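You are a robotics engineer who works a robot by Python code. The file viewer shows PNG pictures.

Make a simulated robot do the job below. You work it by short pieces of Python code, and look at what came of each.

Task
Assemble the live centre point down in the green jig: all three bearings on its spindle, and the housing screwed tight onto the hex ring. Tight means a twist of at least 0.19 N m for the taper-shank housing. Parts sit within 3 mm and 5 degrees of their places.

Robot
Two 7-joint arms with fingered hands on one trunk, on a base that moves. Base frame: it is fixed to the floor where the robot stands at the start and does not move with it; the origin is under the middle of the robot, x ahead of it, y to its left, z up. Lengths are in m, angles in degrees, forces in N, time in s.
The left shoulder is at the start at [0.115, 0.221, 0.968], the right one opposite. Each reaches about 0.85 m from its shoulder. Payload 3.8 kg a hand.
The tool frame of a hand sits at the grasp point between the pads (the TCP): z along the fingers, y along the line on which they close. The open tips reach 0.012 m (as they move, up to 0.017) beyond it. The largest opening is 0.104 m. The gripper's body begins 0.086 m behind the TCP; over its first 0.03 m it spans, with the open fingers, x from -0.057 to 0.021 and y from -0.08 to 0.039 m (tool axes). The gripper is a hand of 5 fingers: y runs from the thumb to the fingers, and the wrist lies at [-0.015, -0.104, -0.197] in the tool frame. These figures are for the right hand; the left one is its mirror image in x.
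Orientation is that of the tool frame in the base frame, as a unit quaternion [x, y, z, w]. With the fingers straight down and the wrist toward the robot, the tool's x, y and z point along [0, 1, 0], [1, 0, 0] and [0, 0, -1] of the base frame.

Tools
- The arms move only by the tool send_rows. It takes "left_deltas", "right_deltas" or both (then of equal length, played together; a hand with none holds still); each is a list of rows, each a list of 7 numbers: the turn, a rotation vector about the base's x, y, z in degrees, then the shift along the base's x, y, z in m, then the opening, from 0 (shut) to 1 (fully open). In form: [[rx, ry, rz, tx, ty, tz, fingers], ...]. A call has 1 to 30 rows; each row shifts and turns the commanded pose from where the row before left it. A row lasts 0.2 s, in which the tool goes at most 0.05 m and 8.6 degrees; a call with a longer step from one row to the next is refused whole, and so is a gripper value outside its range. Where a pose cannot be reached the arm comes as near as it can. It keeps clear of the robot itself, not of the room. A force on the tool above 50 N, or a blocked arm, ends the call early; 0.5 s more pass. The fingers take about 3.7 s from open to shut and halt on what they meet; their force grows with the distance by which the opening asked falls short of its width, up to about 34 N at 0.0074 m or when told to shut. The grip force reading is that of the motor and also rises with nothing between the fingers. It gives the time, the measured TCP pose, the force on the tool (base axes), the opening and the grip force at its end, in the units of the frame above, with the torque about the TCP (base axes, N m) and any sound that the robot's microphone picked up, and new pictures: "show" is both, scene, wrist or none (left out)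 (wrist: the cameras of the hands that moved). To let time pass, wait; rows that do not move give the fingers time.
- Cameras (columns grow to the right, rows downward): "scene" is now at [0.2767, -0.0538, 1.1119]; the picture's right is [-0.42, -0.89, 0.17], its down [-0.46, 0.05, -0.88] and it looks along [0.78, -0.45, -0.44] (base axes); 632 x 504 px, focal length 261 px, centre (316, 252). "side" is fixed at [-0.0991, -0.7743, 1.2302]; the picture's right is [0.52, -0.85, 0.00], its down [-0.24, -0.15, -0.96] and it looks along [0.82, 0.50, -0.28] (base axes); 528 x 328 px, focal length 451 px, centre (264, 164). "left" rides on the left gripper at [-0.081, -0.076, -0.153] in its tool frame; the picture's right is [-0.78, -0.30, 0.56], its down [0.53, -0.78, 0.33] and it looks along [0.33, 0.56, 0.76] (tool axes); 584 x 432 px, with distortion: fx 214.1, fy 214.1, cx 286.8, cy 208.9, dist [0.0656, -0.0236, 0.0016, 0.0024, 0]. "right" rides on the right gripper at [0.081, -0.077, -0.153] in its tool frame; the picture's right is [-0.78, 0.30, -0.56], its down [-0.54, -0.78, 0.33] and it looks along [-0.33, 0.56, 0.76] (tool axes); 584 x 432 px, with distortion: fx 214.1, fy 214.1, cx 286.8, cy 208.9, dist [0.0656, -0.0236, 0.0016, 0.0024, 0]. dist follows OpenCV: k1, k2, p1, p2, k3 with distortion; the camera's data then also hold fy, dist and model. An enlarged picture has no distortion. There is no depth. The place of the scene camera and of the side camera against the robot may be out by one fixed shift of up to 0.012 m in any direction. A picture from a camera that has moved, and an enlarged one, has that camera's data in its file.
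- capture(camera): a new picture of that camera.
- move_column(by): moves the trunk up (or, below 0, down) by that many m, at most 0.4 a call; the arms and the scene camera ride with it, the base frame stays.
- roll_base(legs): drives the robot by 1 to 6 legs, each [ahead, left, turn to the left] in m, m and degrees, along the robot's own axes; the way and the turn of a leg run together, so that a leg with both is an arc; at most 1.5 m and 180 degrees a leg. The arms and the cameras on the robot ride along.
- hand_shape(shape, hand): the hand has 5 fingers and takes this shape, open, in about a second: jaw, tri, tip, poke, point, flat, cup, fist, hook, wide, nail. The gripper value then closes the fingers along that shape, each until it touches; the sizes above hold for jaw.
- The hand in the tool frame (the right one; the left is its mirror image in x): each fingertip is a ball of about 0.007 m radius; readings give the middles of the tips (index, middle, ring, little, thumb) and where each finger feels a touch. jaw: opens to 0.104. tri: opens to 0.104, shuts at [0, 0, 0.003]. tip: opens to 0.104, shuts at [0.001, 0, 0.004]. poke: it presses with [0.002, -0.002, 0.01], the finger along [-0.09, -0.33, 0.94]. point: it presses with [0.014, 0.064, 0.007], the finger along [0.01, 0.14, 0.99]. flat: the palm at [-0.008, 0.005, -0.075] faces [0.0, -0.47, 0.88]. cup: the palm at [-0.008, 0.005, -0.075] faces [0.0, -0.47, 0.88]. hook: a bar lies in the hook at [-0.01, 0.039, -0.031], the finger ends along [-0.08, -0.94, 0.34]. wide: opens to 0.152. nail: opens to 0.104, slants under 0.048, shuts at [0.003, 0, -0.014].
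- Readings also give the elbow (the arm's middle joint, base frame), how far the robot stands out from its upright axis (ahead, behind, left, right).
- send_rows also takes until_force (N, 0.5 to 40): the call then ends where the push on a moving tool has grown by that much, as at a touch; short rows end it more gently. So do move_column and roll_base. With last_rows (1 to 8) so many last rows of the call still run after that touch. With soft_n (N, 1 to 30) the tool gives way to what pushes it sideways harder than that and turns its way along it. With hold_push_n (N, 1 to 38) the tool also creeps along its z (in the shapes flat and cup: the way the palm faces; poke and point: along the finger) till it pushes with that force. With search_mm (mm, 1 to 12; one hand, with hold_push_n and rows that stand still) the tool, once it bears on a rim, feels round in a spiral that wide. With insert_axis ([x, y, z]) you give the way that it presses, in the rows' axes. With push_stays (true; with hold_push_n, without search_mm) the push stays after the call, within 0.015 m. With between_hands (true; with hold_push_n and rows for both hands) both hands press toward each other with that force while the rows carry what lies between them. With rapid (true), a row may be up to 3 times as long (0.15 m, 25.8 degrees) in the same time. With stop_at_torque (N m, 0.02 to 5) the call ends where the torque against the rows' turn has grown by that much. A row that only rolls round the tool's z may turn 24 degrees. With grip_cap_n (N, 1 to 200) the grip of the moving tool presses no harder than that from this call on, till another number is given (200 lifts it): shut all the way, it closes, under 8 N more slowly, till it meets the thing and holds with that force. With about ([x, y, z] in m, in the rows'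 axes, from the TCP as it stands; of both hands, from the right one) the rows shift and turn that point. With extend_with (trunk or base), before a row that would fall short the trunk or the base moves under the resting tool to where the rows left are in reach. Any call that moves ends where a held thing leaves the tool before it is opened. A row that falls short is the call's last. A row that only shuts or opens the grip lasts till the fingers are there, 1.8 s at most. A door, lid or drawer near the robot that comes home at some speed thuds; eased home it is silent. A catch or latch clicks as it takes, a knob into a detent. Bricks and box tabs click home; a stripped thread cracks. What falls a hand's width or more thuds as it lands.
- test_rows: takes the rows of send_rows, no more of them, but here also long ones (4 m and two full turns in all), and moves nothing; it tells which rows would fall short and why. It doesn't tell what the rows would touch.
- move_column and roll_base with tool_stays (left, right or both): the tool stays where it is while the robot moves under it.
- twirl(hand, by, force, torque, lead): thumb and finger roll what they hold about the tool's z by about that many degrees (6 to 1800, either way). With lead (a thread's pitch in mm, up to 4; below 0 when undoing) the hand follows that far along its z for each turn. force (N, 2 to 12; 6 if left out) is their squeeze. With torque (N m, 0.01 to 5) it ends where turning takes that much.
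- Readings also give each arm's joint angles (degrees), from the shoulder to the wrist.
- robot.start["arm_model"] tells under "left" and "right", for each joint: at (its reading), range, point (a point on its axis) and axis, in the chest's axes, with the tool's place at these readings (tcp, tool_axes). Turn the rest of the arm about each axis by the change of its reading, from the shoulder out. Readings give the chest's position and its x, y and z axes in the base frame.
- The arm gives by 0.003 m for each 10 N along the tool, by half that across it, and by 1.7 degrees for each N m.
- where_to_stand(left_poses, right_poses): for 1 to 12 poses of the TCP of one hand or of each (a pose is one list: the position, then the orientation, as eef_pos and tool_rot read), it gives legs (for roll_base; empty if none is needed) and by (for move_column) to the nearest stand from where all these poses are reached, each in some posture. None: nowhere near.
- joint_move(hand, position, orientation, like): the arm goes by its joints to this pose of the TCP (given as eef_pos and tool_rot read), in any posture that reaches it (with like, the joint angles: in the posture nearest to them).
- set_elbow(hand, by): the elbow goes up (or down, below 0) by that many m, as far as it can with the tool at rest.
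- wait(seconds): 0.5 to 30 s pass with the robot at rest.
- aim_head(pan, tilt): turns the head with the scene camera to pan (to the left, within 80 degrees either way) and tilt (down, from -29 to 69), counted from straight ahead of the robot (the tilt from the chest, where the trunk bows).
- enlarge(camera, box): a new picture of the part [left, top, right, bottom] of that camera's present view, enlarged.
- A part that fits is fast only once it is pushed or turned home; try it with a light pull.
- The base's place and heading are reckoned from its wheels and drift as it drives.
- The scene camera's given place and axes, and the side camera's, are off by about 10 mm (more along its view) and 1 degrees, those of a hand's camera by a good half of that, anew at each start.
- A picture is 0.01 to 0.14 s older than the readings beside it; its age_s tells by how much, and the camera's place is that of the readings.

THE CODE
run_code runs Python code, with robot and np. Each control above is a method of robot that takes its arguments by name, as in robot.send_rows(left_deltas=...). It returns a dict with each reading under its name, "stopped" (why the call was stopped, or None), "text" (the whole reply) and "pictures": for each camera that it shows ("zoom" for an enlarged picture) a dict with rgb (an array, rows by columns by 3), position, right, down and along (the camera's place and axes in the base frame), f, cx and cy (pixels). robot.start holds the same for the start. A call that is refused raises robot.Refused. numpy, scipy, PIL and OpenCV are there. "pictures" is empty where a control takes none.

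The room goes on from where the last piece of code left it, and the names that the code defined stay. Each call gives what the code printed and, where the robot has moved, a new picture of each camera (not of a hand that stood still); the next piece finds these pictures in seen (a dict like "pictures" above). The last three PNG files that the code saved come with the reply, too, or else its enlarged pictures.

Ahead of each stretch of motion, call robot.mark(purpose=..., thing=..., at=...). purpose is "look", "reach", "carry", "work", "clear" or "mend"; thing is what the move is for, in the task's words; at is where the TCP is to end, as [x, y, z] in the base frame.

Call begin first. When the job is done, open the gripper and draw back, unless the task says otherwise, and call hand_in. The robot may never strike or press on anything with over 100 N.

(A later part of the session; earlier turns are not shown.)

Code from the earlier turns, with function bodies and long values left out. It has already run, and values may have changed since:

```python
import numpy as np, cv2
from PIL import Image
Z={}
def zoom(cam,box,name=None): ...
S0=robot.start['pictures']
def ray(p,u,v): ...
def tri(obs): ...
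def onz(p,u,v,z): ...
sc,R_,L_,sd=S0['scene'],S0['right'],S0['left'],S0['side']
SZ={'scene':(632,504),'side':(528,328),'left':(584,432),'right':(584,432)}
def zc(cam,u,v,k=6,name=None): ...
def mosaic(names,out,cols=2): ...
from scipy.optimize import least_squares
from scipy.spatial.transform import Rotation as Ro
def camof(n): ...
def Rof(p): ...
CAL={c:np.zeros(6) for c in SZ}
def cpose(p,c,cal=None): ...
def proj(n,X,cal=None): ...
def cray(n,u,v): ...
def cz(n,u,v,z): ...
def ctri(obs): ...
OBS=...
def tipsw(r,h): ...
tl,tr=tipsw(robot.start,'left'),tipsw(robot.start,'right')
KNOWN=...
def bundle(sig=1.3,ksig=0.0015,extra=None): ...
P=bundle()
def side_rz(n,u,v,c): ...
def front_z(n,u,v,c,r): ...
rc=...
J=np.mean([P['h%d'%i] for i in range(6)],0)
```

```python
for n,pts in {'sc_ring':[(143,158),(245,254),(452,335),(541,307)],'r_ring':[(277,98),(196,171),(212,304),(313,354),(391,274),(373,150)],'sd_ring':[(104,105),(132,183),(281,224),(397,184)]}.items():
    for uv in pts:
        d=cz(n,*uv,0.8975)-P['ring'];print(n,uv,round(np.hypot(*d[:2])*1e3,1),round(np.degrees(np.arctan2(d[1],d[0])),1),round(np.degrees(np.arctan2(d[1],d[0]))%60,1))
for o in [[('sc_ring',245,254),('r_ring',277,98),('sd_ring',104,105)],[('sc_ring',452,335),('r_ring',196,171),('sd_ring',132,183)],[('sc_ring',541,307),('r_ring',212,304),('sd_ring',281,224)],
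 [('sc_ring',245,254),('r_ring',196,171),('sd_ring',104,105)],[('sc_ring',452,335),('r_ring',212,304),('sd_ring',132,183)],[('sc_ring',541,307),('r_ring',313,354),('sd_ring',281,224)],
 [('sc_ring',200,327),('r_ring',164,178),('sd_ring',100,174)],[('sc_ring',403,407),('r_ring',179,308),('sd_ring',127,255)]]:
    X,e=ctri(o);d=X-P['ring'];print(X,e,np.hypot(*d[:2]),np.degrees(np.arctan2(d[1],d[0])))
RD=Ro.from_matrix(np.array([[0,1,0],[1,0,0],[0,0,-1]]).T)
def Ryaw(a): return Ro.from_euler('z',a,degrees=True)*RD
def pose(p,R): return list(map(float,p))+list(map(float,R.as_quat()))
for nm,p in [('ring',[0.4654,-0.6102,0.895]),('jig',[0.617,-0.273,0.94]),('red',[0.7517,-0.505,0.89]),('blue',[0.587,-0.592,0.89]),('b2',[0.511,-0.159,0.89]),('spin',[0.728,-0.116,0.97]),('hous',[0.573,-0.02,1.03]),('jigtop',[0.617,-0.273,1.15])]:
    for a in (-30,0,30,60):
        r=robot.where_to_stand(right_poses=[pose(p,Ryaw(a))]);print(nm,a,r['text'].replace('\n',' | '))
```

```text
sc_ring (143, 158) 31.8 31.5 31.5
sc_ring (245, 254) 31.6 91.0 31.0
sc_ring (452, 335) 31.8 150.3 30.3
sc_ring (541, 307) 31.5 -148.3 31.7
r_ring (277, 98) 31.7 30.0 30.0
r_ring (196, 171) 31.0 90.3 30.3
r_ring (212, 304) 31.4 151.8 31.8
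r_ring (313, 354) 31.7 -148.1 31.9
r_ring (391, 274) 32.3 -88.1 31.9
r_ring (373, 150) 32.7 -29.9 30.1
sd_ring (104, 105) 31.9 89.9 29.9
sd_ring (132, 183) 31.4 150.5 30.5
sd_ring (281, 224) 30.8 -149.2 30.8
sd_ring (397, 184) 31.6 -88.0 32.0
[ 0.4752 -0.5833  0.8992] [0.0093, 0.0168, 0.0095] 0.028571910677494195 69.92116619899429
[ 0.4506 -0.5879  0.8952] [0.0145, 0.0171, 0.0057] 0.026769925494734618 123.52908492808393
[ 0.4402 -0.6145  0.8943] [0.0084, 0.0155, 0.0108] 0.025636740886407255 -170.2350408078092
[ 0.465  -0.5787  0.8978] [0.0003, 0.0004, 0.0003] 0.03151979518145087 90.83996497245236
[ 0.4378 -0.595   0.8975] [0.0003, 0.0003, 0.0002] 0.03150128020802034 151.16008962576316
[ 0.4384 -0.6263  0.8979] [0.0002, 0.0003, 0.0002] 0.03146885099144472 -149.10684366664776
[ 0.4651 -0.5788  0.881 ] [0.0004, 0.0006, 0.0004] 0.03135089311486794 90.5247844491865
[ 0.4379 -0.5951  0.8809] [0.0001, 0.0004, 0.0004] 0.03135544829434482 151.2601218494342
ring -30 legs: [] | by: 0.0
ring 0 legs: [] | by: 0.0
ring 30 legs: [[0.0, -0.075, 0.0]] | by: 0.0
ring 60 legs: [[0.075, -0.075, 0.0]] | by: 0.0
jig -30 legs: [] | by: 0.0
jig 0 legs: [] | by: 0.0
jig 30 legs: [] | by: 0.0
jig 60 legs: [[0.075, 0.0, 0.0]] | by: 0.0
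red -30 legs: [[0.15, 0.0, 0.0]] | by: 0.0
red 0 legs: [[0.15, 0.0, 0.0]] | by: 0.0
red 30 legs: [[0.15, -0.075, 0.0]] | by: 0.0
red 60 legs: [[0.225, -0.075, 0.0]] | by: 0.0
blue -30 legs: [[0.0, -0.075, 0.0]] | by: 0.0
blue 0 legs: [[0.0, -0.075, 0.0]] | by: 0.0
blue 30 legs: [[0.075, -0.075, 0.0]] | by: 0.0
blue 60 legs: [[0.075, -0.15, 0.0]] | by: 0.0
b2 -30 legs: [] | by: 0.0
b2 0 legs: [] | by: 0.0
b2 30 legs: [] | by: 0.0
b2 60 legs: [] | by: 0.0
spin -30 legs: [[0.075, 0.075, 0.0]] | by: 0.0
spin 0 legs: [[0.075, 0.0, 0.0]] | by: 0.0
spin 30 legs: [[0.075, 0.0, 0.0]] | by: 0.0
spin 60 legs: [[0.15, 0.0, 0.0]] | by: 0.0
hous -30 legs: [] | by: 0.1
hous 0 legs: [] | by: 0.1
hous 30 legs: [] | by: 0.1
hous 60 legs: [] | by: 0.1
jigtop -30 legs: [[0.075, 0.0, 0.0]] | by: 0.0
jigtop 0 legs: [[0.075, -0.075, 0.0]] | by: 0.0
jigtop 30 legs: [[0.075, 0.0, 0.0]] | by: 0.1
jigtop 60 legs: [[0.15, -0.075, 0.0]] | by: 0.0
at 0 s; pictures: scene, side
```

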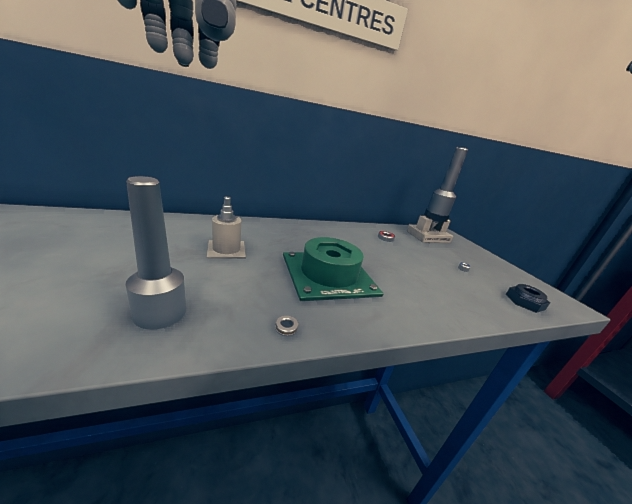

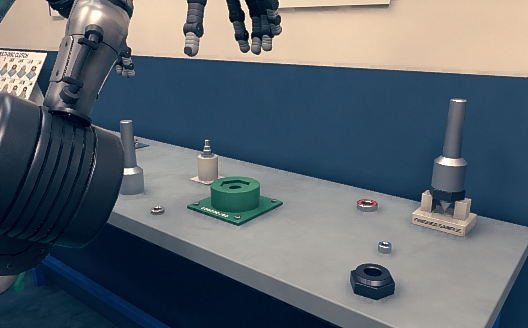

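```python
TZ=0.881
for c in SZ: Z[{'scene':'sc','side':'sd','left':'l','right':'r'}[c]+'_0']=S0[c]
print('table edge',cz('sc_0',0,401,TZ),cz('sc_0',609,320,TZ),cz('sc_0',0,204,TZ),cz('sc_0',400,224,TZ),cz('sd_0',526,226,TZ))
print('leg',cz('sc_0',372,410,0),onz(R_,212,303,0),onz(R_,80,335,0.05),onz(L_,500,365,0.1))
AM=robot.start['arm_model']
def fk(h,q,full=False):
    m=AM[h];R=np.eye(3);t=np.zeros(3);pts=[]
    for i in range(7):
        a=np.array(m['axis'][i]);a=a/np.linalg.norm(a);p=np.array(m['point'][i])
        pts.append(R@p+t)
        Ri=Ro.from_rotvec(a*np.radians(q[i]-m['at'][i])).as_matrix()
        t=R@(p-Ri@p)+t;R=R@Ri
    out=(R@np.array(m['tcp'])+t,R@np.array(m['tool_axes']).T)
    return out+(np.array(pts),) if full else out
CP=np.array(robot.start['chest position']);CR=np.array(robot.start['chest axes']).T
for h in('left','right'):
    p,R,pts=fk(h,AM[h]['at'],True);print(CP+CR@p,CR@R);print(CP+pts@CR.T)
p,R,pts=fk('right',np.zeros(7),True);print(p,R,pts)
rp=[pose([0.4654,-0.6102,0.895],Ryaw(1)),pose([0.617,-0.273,0.94],Ryaw(-7)),pose([0.7517,-0.505,0.89],Ryaw(-10)),pose([0.587,-0.592,0.89],Ryaw(-10)),pose([0.617,-0.273,1.03],Ryaw(-7))]
lp=[pose([0.511,-0.159,0.89],Ryaw(-30)),pose([0.728,-0.116,0.97],Ryaw(-30)),pose([0.728,-0.116,1.05],Ryaw(-30)),pose([0.573,-0.02,1.03],Ryaw(-30)),pose([0.617,-0.273,1.15],Ryaw(-40)),pose([0.617,-0.273,.97],Ryaw(-40))]
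print(robot.where_to_stand(right_poses=rp)['text'])
print(robot.where_to_stand(right_poses=rp,left_poses=lp)['text'])
rp2=rp+[pose([0.511,-0.159,0.89],Ryaw(20)),pose([0.728,-0.116,0.97],Ryaw(20)),pose([0.728,-0.116,1.05],Ryaw(20)),pose([0.573,-0.02,1.03],Ryaw(30)),pose([0.617,-0.273,1.15],Ryaw(30)),pose([0.617,-0.273,1.09],Ryaw(-40)),pose([0.617,-0.273,1.09],Ryaw(60))]
print(robot.where_to_stand(right_poses=rp2)['text'])
```

```text
table edge [0.4917 0.0847 0.881 ] [ 0.385  -0.7349  0.881 ] [0.9613 0.2663 0.881 ] [ 0.8446 -0.6327  0.881 ] [ 0.8215 -0.7869  0.881 ]
leg [ 0.7802 -0.7577  0.    ] [ 0.4407 -0.7187  0.    ] [ 0.1526 -0.2728  0.05  ] [ 0.2071 -0.1747  0.1   ]
[ 0.491  -0.0707  1.1467] [[-0.0008  0.9999 -0.0002]
 [ 1.      0.0008  0.0001]
 [ 0.0001 -0.0002 -0.9999]]
[[ 0.114   0.1525  0.9671]
 [ 0.114   0.2215  0.9671]
 [ 0.1858  0.2242  1.0172]
 [ 0.3461  0.2042  1.146 ]
 [ 0.3762  0.1276  1.2176]
 [ 0.3866 -0.0558  1.344 ]
 [ 0.4197 -0.0558  1.3   ]]
[ 0.3699 -0.431   1.2071] [[-0.0006  0.9999  0.0001]
 [ 1.      0.0007  0.0004]
 [ 0.0004  0.0001 -0.9999]]
[[ 0.114  -0.1517  0.9672]
 [ 0.114  -0.2207  0.9672]
 [ 0.1026 -0.2975  1.0077]
 [ 0.0929 -0.4674  1.1246]
 [ 0.1434 -0.4791  1.2206]
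 [ 0.2655 -0.4461  1.4043]
 [ 0.2986 -0.446   1.3604]]
[ 0.0046 -0.2061 -0.8402] [[-0.      0.7989 -0.6015]
 [ 1.     -0.0001 -0.0001]
 [-0.0002 -0.6015 -0.7989]] [[ 0.0396 -0.152   0.0002]
 [ 0.0396 -0.221   0.0002]
 [ 0.0396 -0.221  -0.0874]
 [ 0.0693 -0.221  -0.2917]
 [ 0.0397 -0.221  -0.3968]
 [ 0.0398 -0.221  -0.6198]
 [ 0.0399 -0.221  -0.6748]]
legs: [[0.15, 0.0, 0.0]]
by: 0.0
legs: [[0.15, -0.15, 0.0]]
by: 0.1
legs: [[0.15, -0.15, 0.0]]
by: 0.2
at 0 s; pictures: scene, side
```

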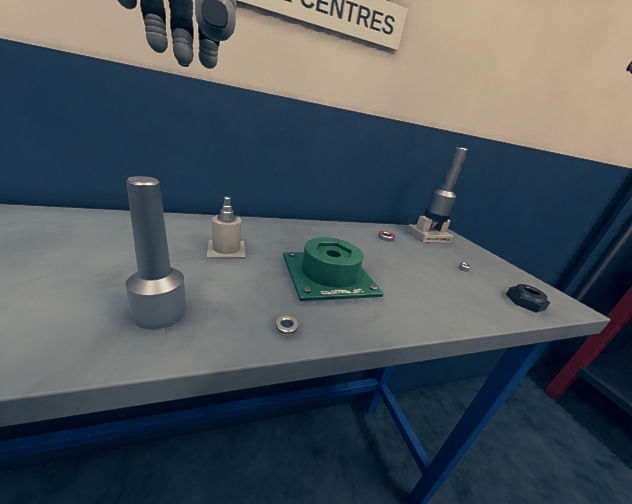

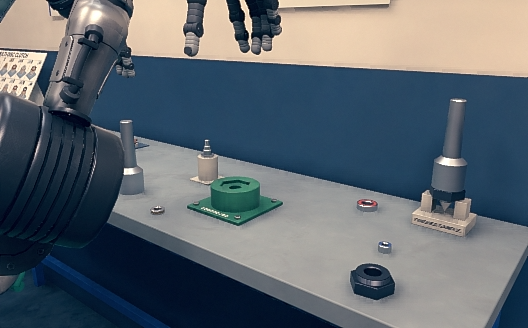

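```python
robot.mark(purpose='reach',thing='hex ring',at=[0.4654,-0.6102,0.897])
r=robot.move_column(by=0.2,tool_stays='both');print(r['text']);LAST=r
```

```text
t: 3.7
left_eef_pos: [0.4916, -0.0712, 1.1459]
left_tool_rot: [0.707, 0.707, 0.0, -0.001]
left_force: [0.0, 0.1, 0.6]
left_wrist_torque: [-0.01, 0.0, -0.01]
left_opening: 0.1035
left_gripper_force: 0.1
left_shape: jaw
left_fingertips: [[-0.0059, 0.0581, 0.002], [0.0104, 0.0585, 0.0033], [0.0279, 0.06, -0.0002], [0.0431, 0.0571, -0.0188], [-0.0002, -0.0585, 0.0021]]
left_joint angles: [109.5, 12.9, -81.3, 92.7, 68.1, -94.2, 77.4]
left_elbow: [0.3189, 0.2596, 1.2723]
right_eef_pos: [0.3713, -0.4311, 1.206]
right_tool_rot: [0.707, 0.707, 0.0, 0.0]
right_force: [-0.1, 0.0, 0.3]
right_wrist_torque: [0.0, 0.04, -0.01]
right_opening: 0.1034
right_gripper_force: 0.1
right_shape: jaw
right_fingertips: [[0.0063, 0.0574, 0.0035], [-0.0108, 0.0589, 0.0039], [-0.0285, 0.0589, 0.0002], [-0.0429, 0.057, -0.0183], [-0.0002, -0.0592, 0.0018]]
right_joint angles: [28.2, 70.4, 30.1, 115.2, 78.4, -111.4, 15.5]
right_elbow: [0.0919, -0.5018, 1.1294]
trunk travel left (down, up): [-0.274, 0.183]
robot x, y, heading: [-0.0011, 0.0015, -0.1]
stands out: [0.568, 0.316, 0.318, 0.57]
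chest position: [-0.0035, 0.0008, 1.2011]
chest axes: [[0.9959, 0.0, -0.0902], [0.0, 1.0, 0.0001], [0.0902, -0.0001, 0.9959]]
head pan, tilt: [-26.7, 6.6]
at 4 s; pictures: scene, side
```

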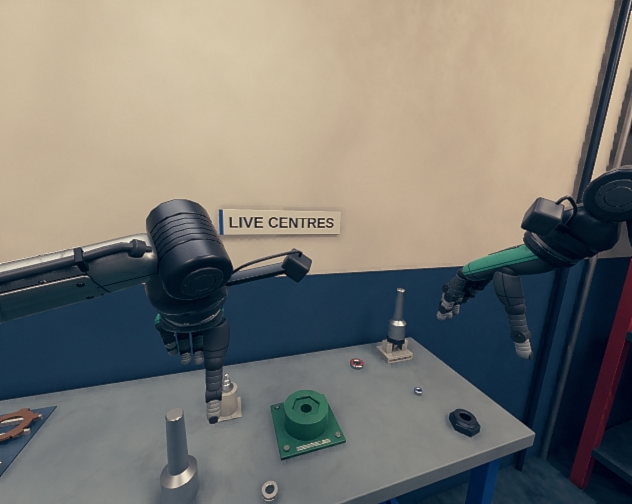

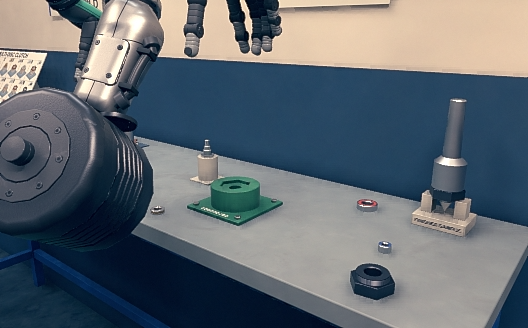

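```python
print({k:v for k,v in seen['scene'].items() if k!='rgb'})
def ik(h,p,R,CP,CR,q0):
    rg=np.array(AM[h]['range']);mid=rg.mean(1);half=(rg[:,1]-rg[:,0])/2
    def f(q):
        pp,RR=fk(h,q);pp=CP+CR@pp;RR=CR@RR
        return np.concatenate([(pp-p)*1000,(RR-R.as_matrix()).ravel()*200,2*((q-mid)/half)**3])
    s=least_squares(f,np.clip(q0,rg[:,0]+1,rg[:,1]-1),bounds=(rg[:,0],rg[:,1]),max_nfev=60)
    pts=fk(h,s.x,True)[2]
    return s.x,np.linalg.norm(s.fun[:12]),CP+CR@pts[3]
def chest(r): return np.array(r['chest position']),np.array(r['chest axes']).T
CP,CR=chest(LAST)
T=[('right','ring',[0.4654,-0.6102,0.895],1),('right','jig',[0.617,-0.273,0.94],-7),('right','jig',[0.617,-0.273,0.94],53),('right','red',[0.7517,-0.505,0.89],10),('right','blue',[0.587,-0.592,0.89],10),('right','jig',[0.617,-0.273,1.0],30),
('left','spin',[0.728,-0.116,0.96],-30),('left','jig',[0.617,-0.273,0.97],-40),('left','b2',[0.511,-0.159,0.89],-60),('left','hous',[0.573,-0.02,1.02],-20),('left','jigtop',[0.617,-0.273,1.15],-30),('left','jigtop',[0.617,-0.273,1.08],-70)]
for bx,by,th in [(0.2,-0.2,-7),(0.17,-0.24,-7)]:
    Rz=Ro.from_euler('z',th,degrees=True).as_matrix();cp=Rz@CP+[bx,by,0];cr=Rz@CR
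    print(bx,by,th)
    for h,nm,p,a in T:
        q,e,el=ik(h,np.array(p),Ryaw(a),cp,cr,np.array([20,30,0,90,0,-20,0.]))
        print(' ',h,nm,a,q.round(0),round(e,1),el.round(2))
```

```text
{'position': array([ 0.1495, -0.0538,  1.3818]), 'right': array([-0.448 , -0.8931,  0.0405]), 'down': array([-0.1923,  0.0521, -0.9799]), 'along': array([ 0.8731, -0.4468, -0.1951]), 'f': 261.1, 'cx': 316.0, 'cy': 252.0, 'age_s': 0.044}
0.2 -0.2 -7
  right ring 1 [-30.  26.  40. 139.  52. -78. -11.] 0.0 [ 0.06 -0.55  0.98]
  right jig -7 [  53.   29.  -63.  125.   23. -102.   69.] 0.2 [ 0.4  -0.56  1.03]
  right jig 53 [ 57.  43. -59. 119.  63. -68.   6.] 0.1 [ 0.38 -0.62  1.07]
  right red 10 [ 43.  44. -37.  93.  48. -65.  12.] 0.0 [ 0.34 -0.63  1.04]
  right blue 10 [-14.  63.  12. 120.  61. -58.   6.] 0.0 [ 0.16 -0.68  1.07]
  right jig 30 [ 67.  42. -62. 126.  54. -79.  38.] 0.0 [ 0.4  -0.62  1.1 ]
  left spin -30 [ 50.  48. -44. 114.  50. -76.  26.] 0.0 [0.45 0.2  1.06]
  left jig -40 [ 69.  34. -70. 122.  46. -80.  48.] 0.1 [0.51 0.12 1.09]
  left b2 -60 [ 26.  61. -48. 144.  45. -63.  17.] 1.4 [0.37 0.25 1.05]
  left hous -20 [  6.  84.   6. 144.  71. -73.  42.] 25.2 [0.33 0.3  1.17]
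  left jigtop -30 [116.  32. -84. 115.  80. -80.  63.] 0.0 [0.52 0.12 1.29]
  left jigtop -70 [ 89.  37. -70. 114.  84. -71.  13.] 0.1 [0.53 0.14 1.18]
0.17 -0.24 -7
  right ring 1 [-28.  33.  30. 141.  45. -75.   1.] 0.0 [ 0.05 -0.62  0.99]
  right jig -7 [  60.   22.  -68.  114.   25. -100.   72.] 0.1 [ 0.4  -0.57  1.05]
  right jig 53 [ 64.  35. -66. 110.  62. -66.   8.] 0.0 [ 0.38 -0.63  1.07]
  right red 10 [ 48.  36. -40.  87.  44. -67.  14.] 0.0 [ 0.34 -0.64  1.03]
  right blue 10 [ 11.  75. -19. 119.  58. -51.  21.] 0.0 [ 0.18 -0.74  1.12]
  right jig 30 [ 72.  33. -67. 117.  53. -79.  40.] 0.0 [ 0.4  -0.63  1.11]
  left spin -30 [ 49.  50. -40. 108.  54. -73.  18.] 0.1 [0.41 0.17 1.07]
  left jig -40 [ 56.  36. -56. 121.  45. -82.  35.] 0.1 [0.46 0.1  1.05]
  left b2 -60 [ 18.  67. -36. 141.  55. -58.   8.] 0.0 [0.32 0.23 1.08]
  left hous -20 [-16.  72.  30. 143.  67. -76.  31.] 0.0 [0.26 0.26 1.12]
  left jigtop -30 [101.  37. -70. 115.  74. -88.  54.] 0.1 [0.5  0.1  1.23]
  left jigtop -70 [ 87.  42. -67. 112.  87. -71.   5.] 0.0 [0.49 0.12 1.17]
at 4 s; pictures: none, as the robot has not moved
```

```python
def brief(r,hs=('left','right')):
    global LAST
    LAST=r
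    keys=set(r.keys())
    for l in r['text'].split('\n'):
        k=l.split(':')[0]
        if k.startswith('left_') and 'left' not in hs: continue
        if k.startswith('right_') and 'right' not in hs: continue
        if k in('trunk travel left (down, up)','stands out','chest axes','head pan, tilt','robot x, y, heading','chest position') or k.endswith('_shape'): continue
        print(l)
bx,by,th=0.13,-0.2,-7
Rz=Ro.from_euler('z',th,degrees=True).as_matrix();cp=Rz@CP+[bx,by,0];cr=Rz@CR
ok=True
for h,nm,p,a in T:
    q,e,el=ik(h,np.array(p),Ryaw(a),cp,cr,np.array([20,30,0,90,0,-20,0.]))
    print(' ',h,nm,a,q.round(0),round(e,1),el.round(2));ok&=e<1
if ok:
    robot.mark(purpose='reach',thing='hex ring',at=[0.4654,-0.6102,0.897])
    r=robot.roll_base(legs=[[0.142,-0.192,-7]],tool_stays='left');print(r['text'])
    r=robot.aim_head(pan=-5,tilt=44);LAST=r
```

```text
right ring 1 [-23.  44.  28. 129.  51. -71.   3.] 0.0 [ 0.04 -0.62  1.01]
  right jig -7 [ 59.  25. -63. 110.  26. -95.  65.] 0.1 [ 0.35 -0.55  1.04]
  right jig 53 [ 62.  35. -60. 102.  67. -67.  -3.] 0.0 [ 0.34 -0.59  1.07]
  right red 10 [ 56.  34. -43.  72.  50. -62.   5.] 0.0 [ 0.33 -0.6   1.06]
  right blue 10 [ 24.  70. -27. 107.  64. -53.  10.] 0.0 [ 0.17 -0.7   1.1 ]
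  right jig 30 [ 68.  34. -60. 110.  55. -77.  29.] 0.1 [ 0.35 -0.59  1.09]
  left spin -30 [ 56.  40. -44.  96.  51. -73.  17.] 0.0 [0.41 0.16 1.06]
  left jig -40 [ 70.  31. -67. 108.  49. -75.  38.] 0.1 [0.45 0.11 1.09]
  left b2 -60 [ 30.  54. -43. 132.  53. -65.   7.] 0.0 [0.32 0.23 1.03]
  left hous -20 [ 48.  81. -37. 136.  66. -70.  41.] 0.0 [0.29 0.29 1.17]
  left jigtop -30 [104.  29. -75. 103.  73. -83.  51.] 0.0 [0.47 0.1  1.25]
  left jigtop -70 [ 89.  33. -70.  98.  86. -71.   1.] 0.0 [0.47 0.12 1.18]
t: 9.2
left_eef_pos: [0.4919, -0.0723, 1.1467]
left_tool_rot: [0.71, 0.704, -0.001, 0.001]
left_force: [0.8, -0.4, 0.2]
left_wrist_torque: [0.03, 0.02, -0.01]
left_opening: 0.1035
left_gripper_force: 0.0
left_shape: jaw
left_fingertips: [[-0.0059, 0.0581, 0.002], [0.0104, 0.0585, 0.0033], [0.0279, 0.06, -0.0002], [0.0431, 0.0571, -0.0188], [-0.0002, -0.0585, 0.0021]]
left_joint angles: [108.1, 67.0, -67.0, 143.3, 84.0, -101.6, 79.3]
left_elbow: [0.3572, 0.2566, 1.2395]
right_eef_pos: [0.4438, -0.6727, 1.2074]
right_tool_rot: [0.749, 0.662, -0.001, 0.0]
right_force: [-0.2, 0.0, 0.3]
right_wrist_torque: [0.01, 0.01, 0.0]
right_opening: 0.1034
right_gripper_force: 0.0
right_shape: jaw
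right_fingertips: [[0.0063, 0.0574, 0.0035], [-0.0108, 0.0589, 0.0039], [-0.0285, 0.0589, 0.0002], [-0.0429, 0.057, -0.0183], [-0.0002, -0.0592, 0.0018]]
right_joint angles: [28.1, 70.3, 30.2, 115.3, 78.4, -111.5, 15.6]
right_elbow: [0.1608, -0.7111, 1.1323]
trunk travel left (down, up): [-0.273, 0.183]
robot x, y, heading: [0.1318, -0.1973, -7.1]
stands out: [0.447, 0.388, 0.544, 0.569]
chest position: [0.1264, -0.1986, 1.202]
chest axes: [[0.9883, -0.1236, -0.0898], [0.1241, 0.9923, -0.0002], [0.0891, -0.0109, 0.996]]
head pan, tilt: [-26.7, 6.6]
at 11 s; pictures: scene, right, side
```

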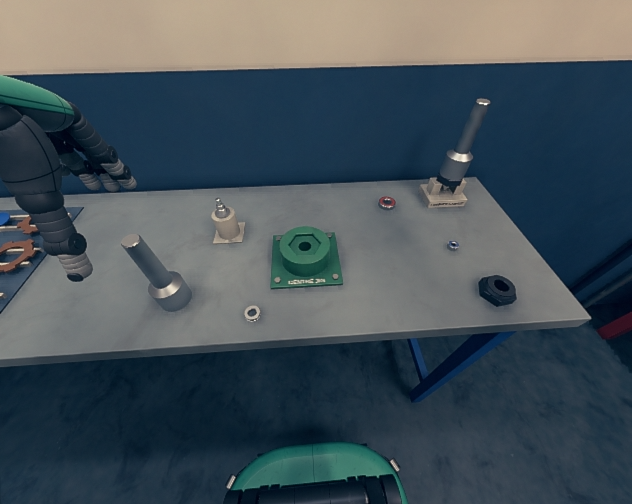

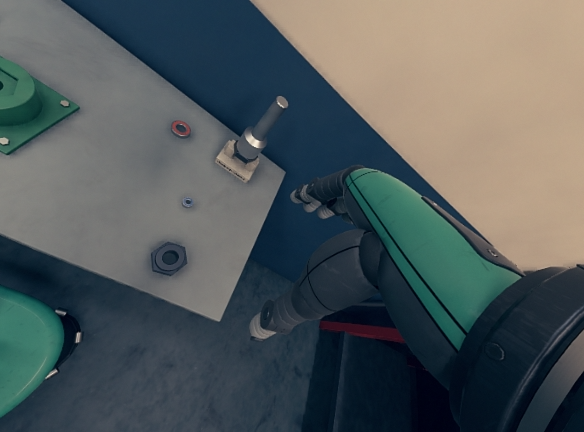

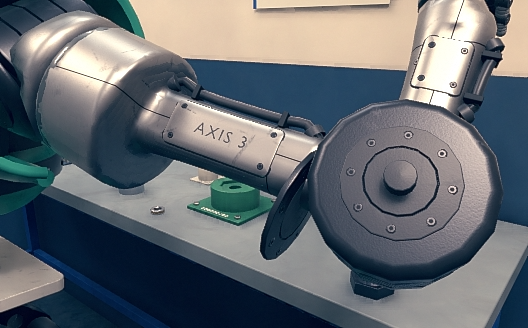

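```python
from scipy.ndimage import map_coordinates, gaussian_filter
from scipy.optimize import minimize
OLD=set(Z.keys())
PRE={'scene':'sc','side':'sd','left':'l','right':'r'}
DR=np.zeros(3)   # old frame -> present frame
def cpose(p,c,cal=None):
    cal=cal or CAL;e=cal[c];R=p.get('_R')
    if R is None: R=p['_R']=Rof(p)
    o,R=np.array(p['position'])+R@e[:3],R@Ro.from_rotvec(e[3:]).as_matrix()
    if p.get('old') or c=='side':
        d=cal.get('dr',np.zeros(3));Q=Ro.from_euler('z',d[2]).as_matrix();c0=np.array([0.617,-0.273,0])
        o=Q@(o-c0)+c0+[d[0],d[1],0];R=Q@R
    return o,R
for n in OLD: Z[n]['old']=True
CAL['dr']=np.zeros(3)
print({k:v for k,v in seen['side'].items() if k!='rgb'})
def look(cam,X,k,name,save=False):
    p=robot.capture(camera=cam)['pictures'][cam]
    o,R=cpose(p,cam);Y=(np.array(X)-o)@R
    if p.get('dist') is not None:
        K=np.array([[p['f'],0,p['cx']],[0,p['fy'],p['cy']],[0,0,1]])
        u,v=cv2.projectPoints(Y[None],np.zeros(3),np.zeros(3),K,np.array(p['dist']))[0][0,0]
    else: u,v=p['cx']+p['f']*Y[0]/Y[2],p['cy']+p['f']*Y[1]/Y[2]
    W,H=SZ[cam];w,h=W/k,H/k
    l=min(max(u-w/2,0),W-w);t=min(max(v-h/2,0),H-h)
    n=PRE[cam]+'_'+name
    Z[n]=zoom(cam,[int(round(l)),int(round(t)),int(round(l+w)),int(round(t+h))])
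    if save: Image.fromarray(Z[n]['rgb']).save(n+'.png')
    return n
def logim(n):
    if '_log' not in Z[n]: Z[n]['_log']=cv2.GaussianBlur(np.log(Z[n]['rgb'].astype(np.float32)+12),(0,0),0.9)
    return Z[n]['_log']
def samp(n,X):
    sh=X.shape[:-1];uv=(proj(n,X.reshape(-1,3))-0.5).astype(np.float32).reshape(sh+(2,))
    return cv2.remap(logim(n),uv[...,0],uv[...,1],cv2.INTER_LINEAR,borderMode=cv2.BORDER_REPLICATE)
def symfit(n,X0,r0,r1,search=0.005,ang=None):
    X0=np.array(X0,float);a=np.radians(np.arange(0,360,5) if ang is None else ang);rs=np.arange(r0,r1,0.00015)
    D=np.stack([np.outer(rs,np.cos(a)),np.outer(rs,np.sin(a)),np.zeros((len(rs),len(a)))],-1)
    def sc_(d):
        I=samp(n,X0+[d[0],d[1],0]+D);g=np.linalg.norm(I[2:]-I[:-2],axis=-1)**0.7
        m=g.mean(1);return -(m**4).sum()
    g=np.arange(-search,search+1e-9,0.0005);best=min((sc_((x,y)),x,y) for x in g for y in g)
    s=minimize(lambda d:sc_(d*1e-3)/abs(best[0]),np.array(best[1:])*1e3,method='Nelder-Mead',options=dict(xatol=0.01,fatol=1e-4,initial_simplex=np.array(best[1:])*1e3+np.array([[0,0],[.25,0],[0,.25]])))
    return X0+[s.x[0]*1e-3,s.x[1]*1e-3,0]
def rect(n,X,half,N=240,rs=()):
    g=np.linspace(half,-half,N);G=np.array(X)+np.stack(np.broadcast_arrays(g[:,None],g[None,:],0*g[None,:]),-1)
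    uv=(proj(n,G.reshape(-1,3))-0.5).astype(np.float32).reshape(N,N,2)
    im=cv2.remap(Z[n]['rgb'],uv[...,0],uv[...,1],cv2.INTER_CUBIC);im=(255*(im/255.)**0.7).astype(np.uint8)
    c=(N-1)/2
    for r in rs:
        for a in np.radians(np.arange(0,360,15)): cv2.circle(im,(int(round(c+r/half*c*np.cos(a))),int(round(c+r/half*c*np.sin(a)))),1,(255,255,0),-1)
    cv2.putText(im,n,(2,12),0,0.4,(255,255,255),1)
    return im
def sheet(ims,out,cols=5):
    while len(ims)%cols and len(ims)>cols: ims=ims+[np.zeros_like(ims[0])]
    Image.fromarray(np.vstack([np.hstack(ims[i:i+cols]) for i in range(0,len(ims),cols)])).save(out+'.png')
OBS['bore']=[('sc_jig',321,206),('l_jig',249,182),('r_jig',335,171),('sd_jig',266,108)];P['bore']=ctri(OBS['bore'])[0]
RR={'ring':(0.0115,0.0240),'red':(0.0105,0.0205),'blue':(0.0052,0.0105),'b2':(0.0075,0.014),'bore':(0.0115,0.0137),'spin':(0.0033,0.0049),'hous':(0.0105,0.0125),'samp':(0.0105,0.0125)}
def measure(cam,keys,tag,k=6,search=0.005,add=True):
    ims=[]
    for key in keys:
        n=look(cam,P[key],k,tag+key);X=symfit(n,P[key],*RR[key],search=search);print(n,((X-P[key])*1e3).round(2))
        if add: OBS[key]=[o for o in OBS[key] if o[0]!=n]+[(n,*proj(n,X)[0])]
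        ims.append(rect(n,X,RR[key][1]*1.5,rs=RR[key]))
    return ims
ims=measure('scene',['ring','red','blue','b2','bore','spin','hous','samp'],'a',search=0.009)
ims+=measure('right',['ring','red','blue','samp'],'a',search=0.009)
ims+=measure('left',['red','b2','bore','spin','hous'],'a',search=0.009)
sheet(ims,'m',6)
```

```text
{'position': array([-0.0991, -0.7743,  1.2302]), 'right': array([ 0.5222, -0.8528,  0.    ]), 'down': array([-0.2373, -0.1453, -0.9605]), 'along': array([ 0.8191,  0.5016, -0.2782]), 'f': 450.6, 'cx': 264.0, 'cy': 164.0, 'age_s': 0.073}
sc_aring [-0.18  1.3   0.  ]
sc_ared [ 0.19 -0.54  0.  ]
sc_ablue [-1.42  0.96  0.  ]
sc_ab2 [0.98 0.29 0.  ]
sc_abore [0.66 0.01 0.  ]
sc_aspin [-0.62 -0.77  0.  ]
sc_ahous [1.61 0.61 0.  ]
sc_asamp [-0.63 -0.65  0.  ]
r_aring [-0.32 -0.47  0.  ]
r_ared [-0.28 -1.32  0.  ]
r_ablue [-0.72 -0.75  0.  ]
r_asamp [ 0.18 -1.24  0.  ]
l_ared [2.22 0.73 0.  ]
l_ab2 [ 2.16 -0.32  0.  ]
l_abore [1.92 0.25 0.  ]
l_aspin [-0.08 -0.62  0.  ]
l_ahous [ 1.2  -0.58  0.  ]
at 11 s; pictures: m.png
```

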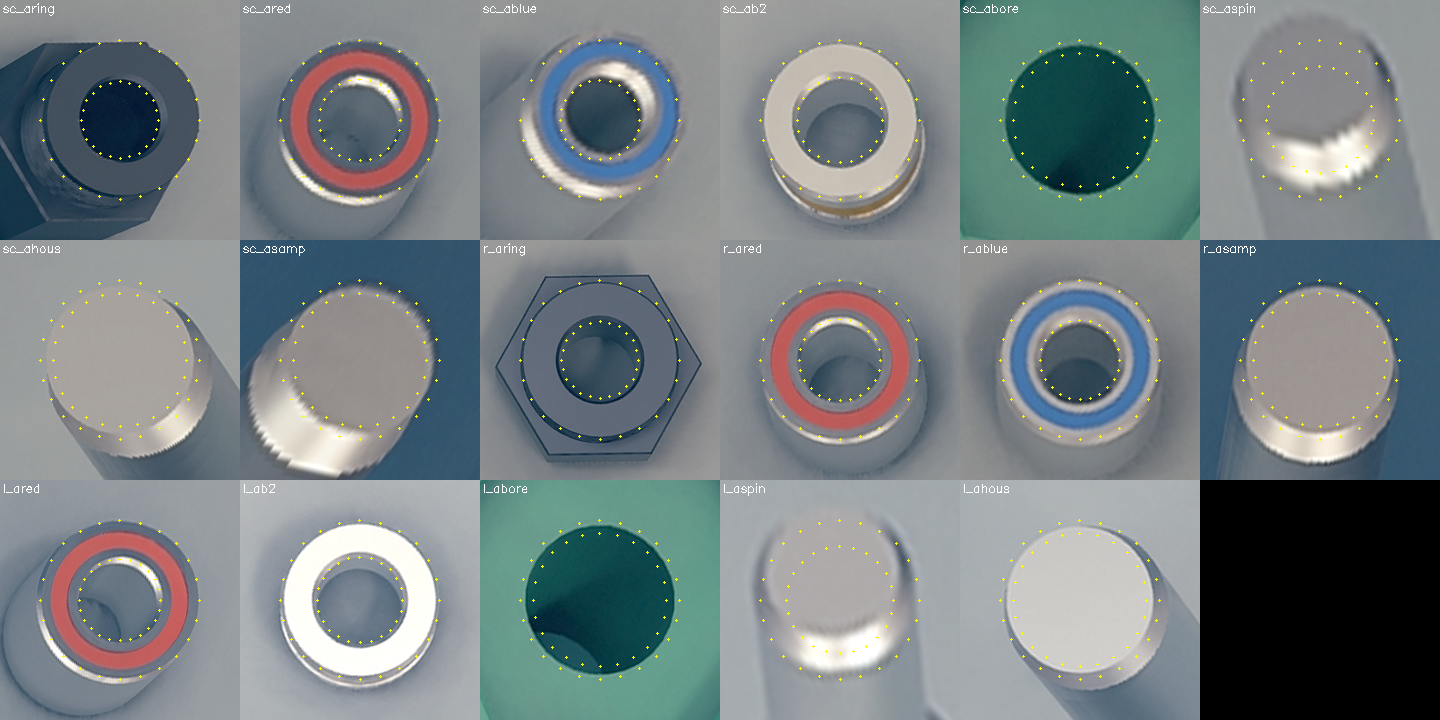

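```python
for n,d in (('sc_aspin',[-0.62+2.6,-0.77+0.5,0]),('l_aspin',[-0.08+1.7,-0.62+0.4,0])):
    OBS['spin']=[o for o in OBS['spin'] if o[0]!=n]+[(n,*proj(n,P['spin']+np.array(d)*1e-3)[0])]
FIX=[]   # (key, axis, value, sigma)
def bundle(sig=1.2,ksig=0.0015,show=True):
    global P
    names=list(OBS);cams=list(SZ)
    ob=[(i,None)+tuple(o) for i,k in enumerate(names) for o in OBS[k]]+[(-1,X,n,u,v) for n,u,v,X in KNOWN]
    views={}
    vid=np.array([views.setdefault((camof(o[2]),tuple(Z[o[2]]['position']),tuple(Z[o[2]]['along'])),len(views)) for o in ob]);nv=len(views)
    cid=np.array([cams.index(camof(o[2])) for o in ob]);pid=np.array([o[0] for o in ob])
    O=np.array([Z[o[2]]['position'] for o in ob]);Rm=np.array([Rof(Z[o[2]]) for o in ob]);F=np.array([Z[o[2]]['f'] for o in ob])
    UV=np.array([[o[3]-Z[o[2]]['cx'],o[4]-Z[o[2]]['cy']] for o in ob]);KX=np.array([o[1] if o[1] is not None else [0,0,0] for o in ob],float)
    old=np.array([bool(Z[o[2]].get('old') or camof(o[2])=='side') and not(o[0]<0 and Z[o[2]].get('old')) for o in ob])
    W=np.where(pid>=0,1/sig,np.linalg.norm(KX-O,axis=1)/F/ksig)
    x0=np.concatenate([CAL[c] for c in cams]+[CAL['dr'],np.zeros(6*nv)]+[P[k] if k in P else ctri(OBS[k])[0] for k in names]);n0=27+6*nv
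    pr=np.concatenate([np.repeat((0.008,0.012) if c in('scene','side') else (0.004,0.006),3) for c in cams]+[[0.004,0.004,0.006]]+[np.repeat((0.0004,0.001),3)]*nv)
    c0=np.array([0.617,-0.273,0])
    def f(x):
        e=x[:24].reshape(4,6)[cid]+x[27:n0].reshape(-1,6)[vid];PP=x[n0:].reshape(-1,3);X=np.where((pid>=0)[:,None],PP[pid],KX)
        Xo=Ro.from_euler('z',-x[26]).apply(X-c0-[x[24],x[25],0])+c0;X=np.where(old[:,None],Xo,X)
        Y=Ro.from_rotvec(-e[:,3:]).apply(np.einsum('ni,nij->nj',X-O,Rm)-e[:,:3])
        r=[((F[:,None]*Y[:,:2]/Y[:,2:]-UV)*W[:,None]).ravel(),x[:n0]/pr];D=dict(zip(names,PP))
        for g in (['FL','FR','BL','BR'],['h%d'%i for i in range(6)],['sp1','sp2']):
            z=np.array([D[k][2] for k in g]);r.append((z-z.mean())/0.0002)
        z=np.array([D['ring'][2]-0.025,D['red'][2]-0.012,D['blue'][2]-0.010,D['b2'][2]-0.009,D['hous'][2]-0.160]);r.append((z-z.mean())/0.0004)
        r.append([(D[k][a]-v)/s for k,a,v,s in FIX])
        return np.concatenate(r)
    s=least_squares(f,x0,x_scale=0.001,loss='soft_l1',f_scale=2.5)
    sd_=np.sqrt(np.diag(np.linalg.inv(s.jac.T@s.jac)))
    for i,c in enumerate(cams): CAL[c]=s.x[6*i:6*i+6];print(c,(CAL[c][:3]*1e3).round(1),np.degrees(CAL[c][3:]).round(2),(sd_[6*i:6*i+3]*1e3).round(1))
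    CAL['dr']=s.x[24:27];print('drift',CAL['dr'])
    P=dict(zip(names,s.x[n0:].reshape(-1,3)))
    for i,k in enumerate(names):
        if k in RR: print(k,P[k],(sd_[n0+3*i:n0+3+3*i]*1e3).round(1),[round(float(np.linalg.norm(proj(n,P[k])[0]-[u,v])),1) for n,u,v in OBS[k]])
    print('cost',2*s.cost,len(s.fun)-len(s.x))
bundle()
robot.mark(purpose='reach',thing='hex ring',at=[0.4654,-0.6102,0.897])
r=robot.hand_shape(shape='tri',hand='right');brief(r,['right'])
```

```text
scene [-0.  -6.9  6.1] [-0.1  -0.87  0.06] [1.3 1.3 1.4]
side [-1.9  4.2  9.6] [-0.01  0.47 -0.05] [1.8 1.5 2.7]
left [0.1 6.8 1.1] [0.27 0.13 0.4 ] [1.2 1.4 1.3]
right [ 1.6  0.5 -0.2] [-0.06 -0.11  0.37] [1.4 1.8 1.1]
drift [ 0.0012 -0.0004 -0.0007]
b2 [ 0.5128 -0.1598  0.8904] [1.8 0.8 0.9] [2.5, 0.8, 1.9, 0.5, 0.9, 1.8]
red [ 0.7523 -0.5069  0.8931] [1.7 1.2 0.9] [1.3, 0.6, 4.2, 0.4, 0.8, 1.0, 4.4]
blue [ 0.5868 -0.5928  0.8917] [1.6 1.2 0.9] [2.2, 0.5, 1.4, 2.4, 0.7]
ring [ 0.4655 -0.6106  0.9062] [1.7 1.2 0.8] [2.8, 1.5, 0.6, 1.7, 0.8]
spin [ 0.7303 -0.1174  0.9806] [1.9 0.9 0.9] [0.6, 0.8, 0.6, 0.1, 0.3, 0.5]
hous [ 0.5756 -0.0207  1.0414] [1.9 1.  0.7] [0.4, 0.4, 0.3, 0.9, 0.4]
samp [ 0.7498 -0.6551  1.1151] [1.6 1.4 0.8] [0.9, 0.9, 1.3, 0.7]
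bore [ 0.6188 -0.2742  0.9231] [1.7 0.8 0.9] [0.5, 1.2, 0.7, 1.0, 0.7, 2.2]
cost 63.750294923763576 145
t: 11.6
right_eef_pos: [0.4436, -0.6729, 1.2074]
right_tool_rot: [0.749, 0.662, -0.001, 0.0]
right_force: [0.1, -0.8, 0.3]
right_wrist_torque: [0.02, 0.01, 0.01]
right_opening: 0.1021
right_gripper_force: 0.1
right_fingertips: [[0.0082, 0.058, 0.0026], [-0.009, 0.0587, 0.0045], [-0.0247, -0.0068, -0.0518], [-0.0351, -0.0098, -0.0567], [-0.0002, -0.0592, 0.0018]]
right_joint angles: [28.1, 70.3, 30.2, 115.3, 78.4, -111.5, 15.6]
right_elbow: [0.1608, -0.7111, 1.1323]
at 12 s; pictures: scene, side
```

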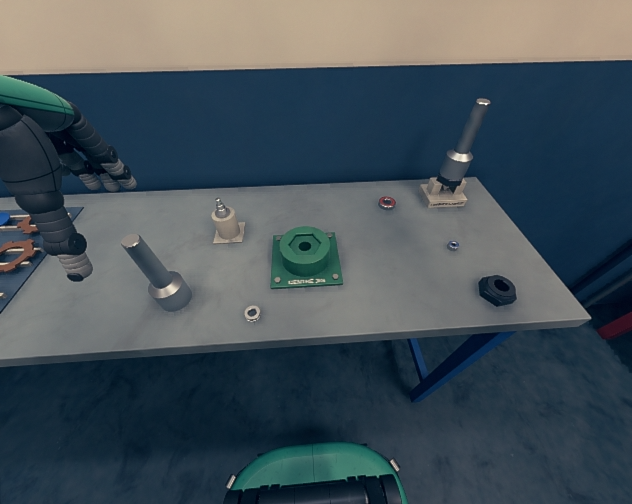

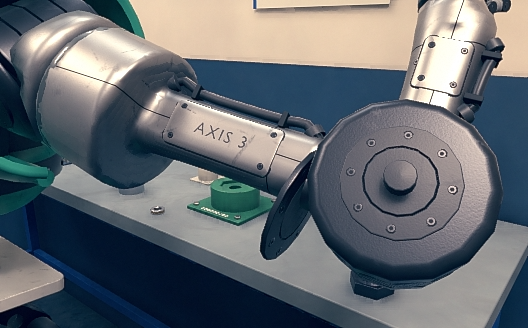

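```python
from scipy.spatial.transform import Slerp
OPEN={'left':1.0,'right':1.0}
def cur(h): return np.array(LAST[h+'_eef_pos']),Ro.from_quat(LAST[h+'_tool_rot'])
def path(h,wps,R1=None,rad=0.04):
    p0,R0=cur(h);pts=[p0]+[np.array(w,float) for w in wps];out=[pts[0]]
    for i in range(1,len(pts)-1):
        a,b,c=pts[i-1:i+2];la,lc=np.linalg.norm(a-b),np.linalg.norm(c-b)
        A=b+(a-b)/la*min(rad,la*0.5);C=b+(c-b)/lc*min(rad,lc*0.5)
        out+=[(1-t)**2*A+2*t*(1-t)*b+t*t*C for t in np.linspace(0,1,12)]
    out=np.array(out+[pts[-1]]);s=np.r_[0,np.cumsum(np.linalg.norm(np.diff(out,axis=0),axis=1)+1e-12)]
    rv=((R1 if R1 is not None else R0)*R0.inv()).as_rotvec(degrees=True)
    return out,s,rv
def mkrows(h,pth,n,op,rot=(0,1)):
    out,s,rv=pth;t=np.linspace(0,1,n+1);e=(1-np.cos(np.pi*t))/2
    X=np.stack([np.interp(e*s[-1],s,out[:,k]) for k in range(3)],1)
    er=(1-np.cos(np.pi*np.clip((t-rot[0])/(rot[1]-rot[0]),0,1)))/2
    op=OPEN[h] if op is None else op
    return [[*map(float,rv*(er[i+1]-er[i])),*map(float,X[i+1]-X[i]),float(op)] for i in range(n)]
def go(step=0.04,test=False,rot=(0,1),still=0,nmin=2,kw={},quiet=False,**hands):
    ps={h:path(h,v[0],v[1]) for h,v in hands.items()}
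    n=max([nmin]+[int(np.ceil(max(p[1][-1]/step,np.linalg.norm(p[2])/7.5/(rot[1]-rot[0]))*np.pi/2)) for p in ps.values()]);n=min(n,30-still)
    a={}
    for h,v in hands.items():
        rows=mkrows(h,ps[h],n,v[2] if len(v)>2 else None,rot);a[h+'_deltas']=rows+[[0]*6+[rows[-1][6]]]*still
    if test: return robot.test_rows(**a)
    r=robot.send_rows(**a,**kw)
    for h in hands: OPEN[h]=a[h+'_deltas'][-1][6]
    brief(r,list(hands));return r
def grip(h,op,n=1,**kw):
    r=robot.send_rows(**{h+'_deltas':[[0]*6+[op]]*n},**kw);OPEN[h]=op;brief(r,[h]);return r
mv=dict(right=([[P['ring'][0],P['ring'][1],1.0],[P['ring'][0],P['ring'][1],0.932]],Ryaw(1),0.76),left=([[0.72,-0.09,1.095]],Ryaw(-30),1.0))
t=go(test=True,**mv);print(t['text'],t.keys())
```

```text
every row is in reach
left fingertips at the last pose, as now bent (base frame): [[0.767, -0.124, 1.092], [0.777, -0.11, 1.091], [0.786, -0.095, 1.095], [0.791, -0.081, 1.114], [0.669, -0.06, 1.093]]
right fingertips at the last pose, as now bent (base frame): [[0.524, -0.602, 0.929], [0.525, -0.62, 0.928], [0.459, -0.637, 0.984], [0.458, -0.648, 0.989], [0.407, -0.613, 0.93]] dict_keys(['stopped', 'text', 'every row is in reach', 'left fingertips at the last pose, as now bent (base frame)', 'right fingertips at the last pose, as now bent (base frame)', 'pictures'])
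at 12 s; pictures: scene, side
```

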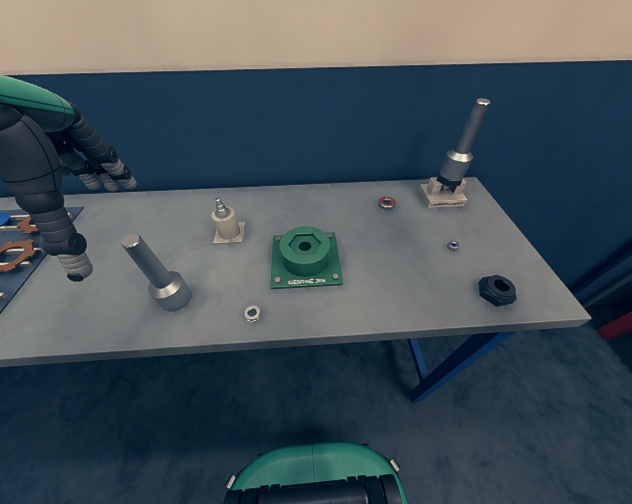

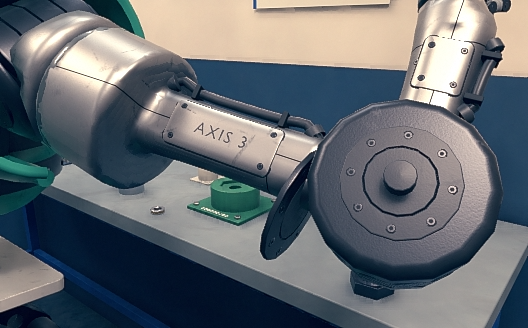

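```python
go(**mv)
ims=measure('right',['ring','red','blue'],'b',k=3)
ims+=measure('left',['red','b2','bore','spin','hous'],'b',k=5)
sheet(ims,'m',4)
```

```text
t: 14.5
left_eef_pos: [0.7194, -0.0905, 1.0961]
left_tool_rot: [0.866, 0.5, 0.0, -0.001]
left_force: [0.1, 0.7, -0.2]
left_wrist_torque: [0.02, -0.02, -0.01]
left_opening: 0.1035
left_gripper_force: 0.1
left_fingertips: [[-0.0059, 0.0581, 0.002], [0.0104, 0.0585, 0.0033], [0.0279, 0.06, -0.0002], [0.0431, 0.0571, -0.0188], [-0.0002, -0.0585, 0.0021]]
left_joint angles: [94.7, 52.8, -74.2, 97.0, 78.1, -71.0, 22.1]
left_elbow: [0.4157, 0.2048, 1.2046]
right_eef_pos: [0.4652, -0.6114, 0.9317]
right_tool_rot: [0.702, 0.712, 0.002, -0.003]
right_force: [-0.4, 0.6, 0.4]
right_wrist_torque: [0.05, -0.02, 0.01]
right_opening: 0.0766
right_gripper_force: 0.1
right_fingertips: [[0.0091, 0.0474, 0.0043], [-0.0082, 0.0464, 0.0038], [-0.0248, -0.0069, -0.0556], [-0.0362, -0.0084, -0.0606], [-0.0004, -0.0489, 0.0026]]
right_joint angles: [-16.8, 42.1, 30.3, 131.2, 53.1, -79.7, 2.3]
right_elbow: [0.059, -0.6236, 0.9977]
left joints allow a turn about the tool's z of: [100.0, -150.0]
right joints allow a turn about the tool's z of: [70.0, -200.0]
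r_bring [-1.04 -0.53  0.  ]
r_bred [-2.27 -0.67  0.  ]
r_bblue [-1.5  -0.62  0.  ]
l_bred [ 1.44 -0.27  0.  ]
l_bb2 [2.47 1.54 0.  ]
l_bbore [0.64 0.67 0.  ]
l_bspin [0.87 1.09 0.  ]
l_bhous [-1.49 -1.    0.  ]
at 15 s; pictures: scene, right, left, side, m.png
```

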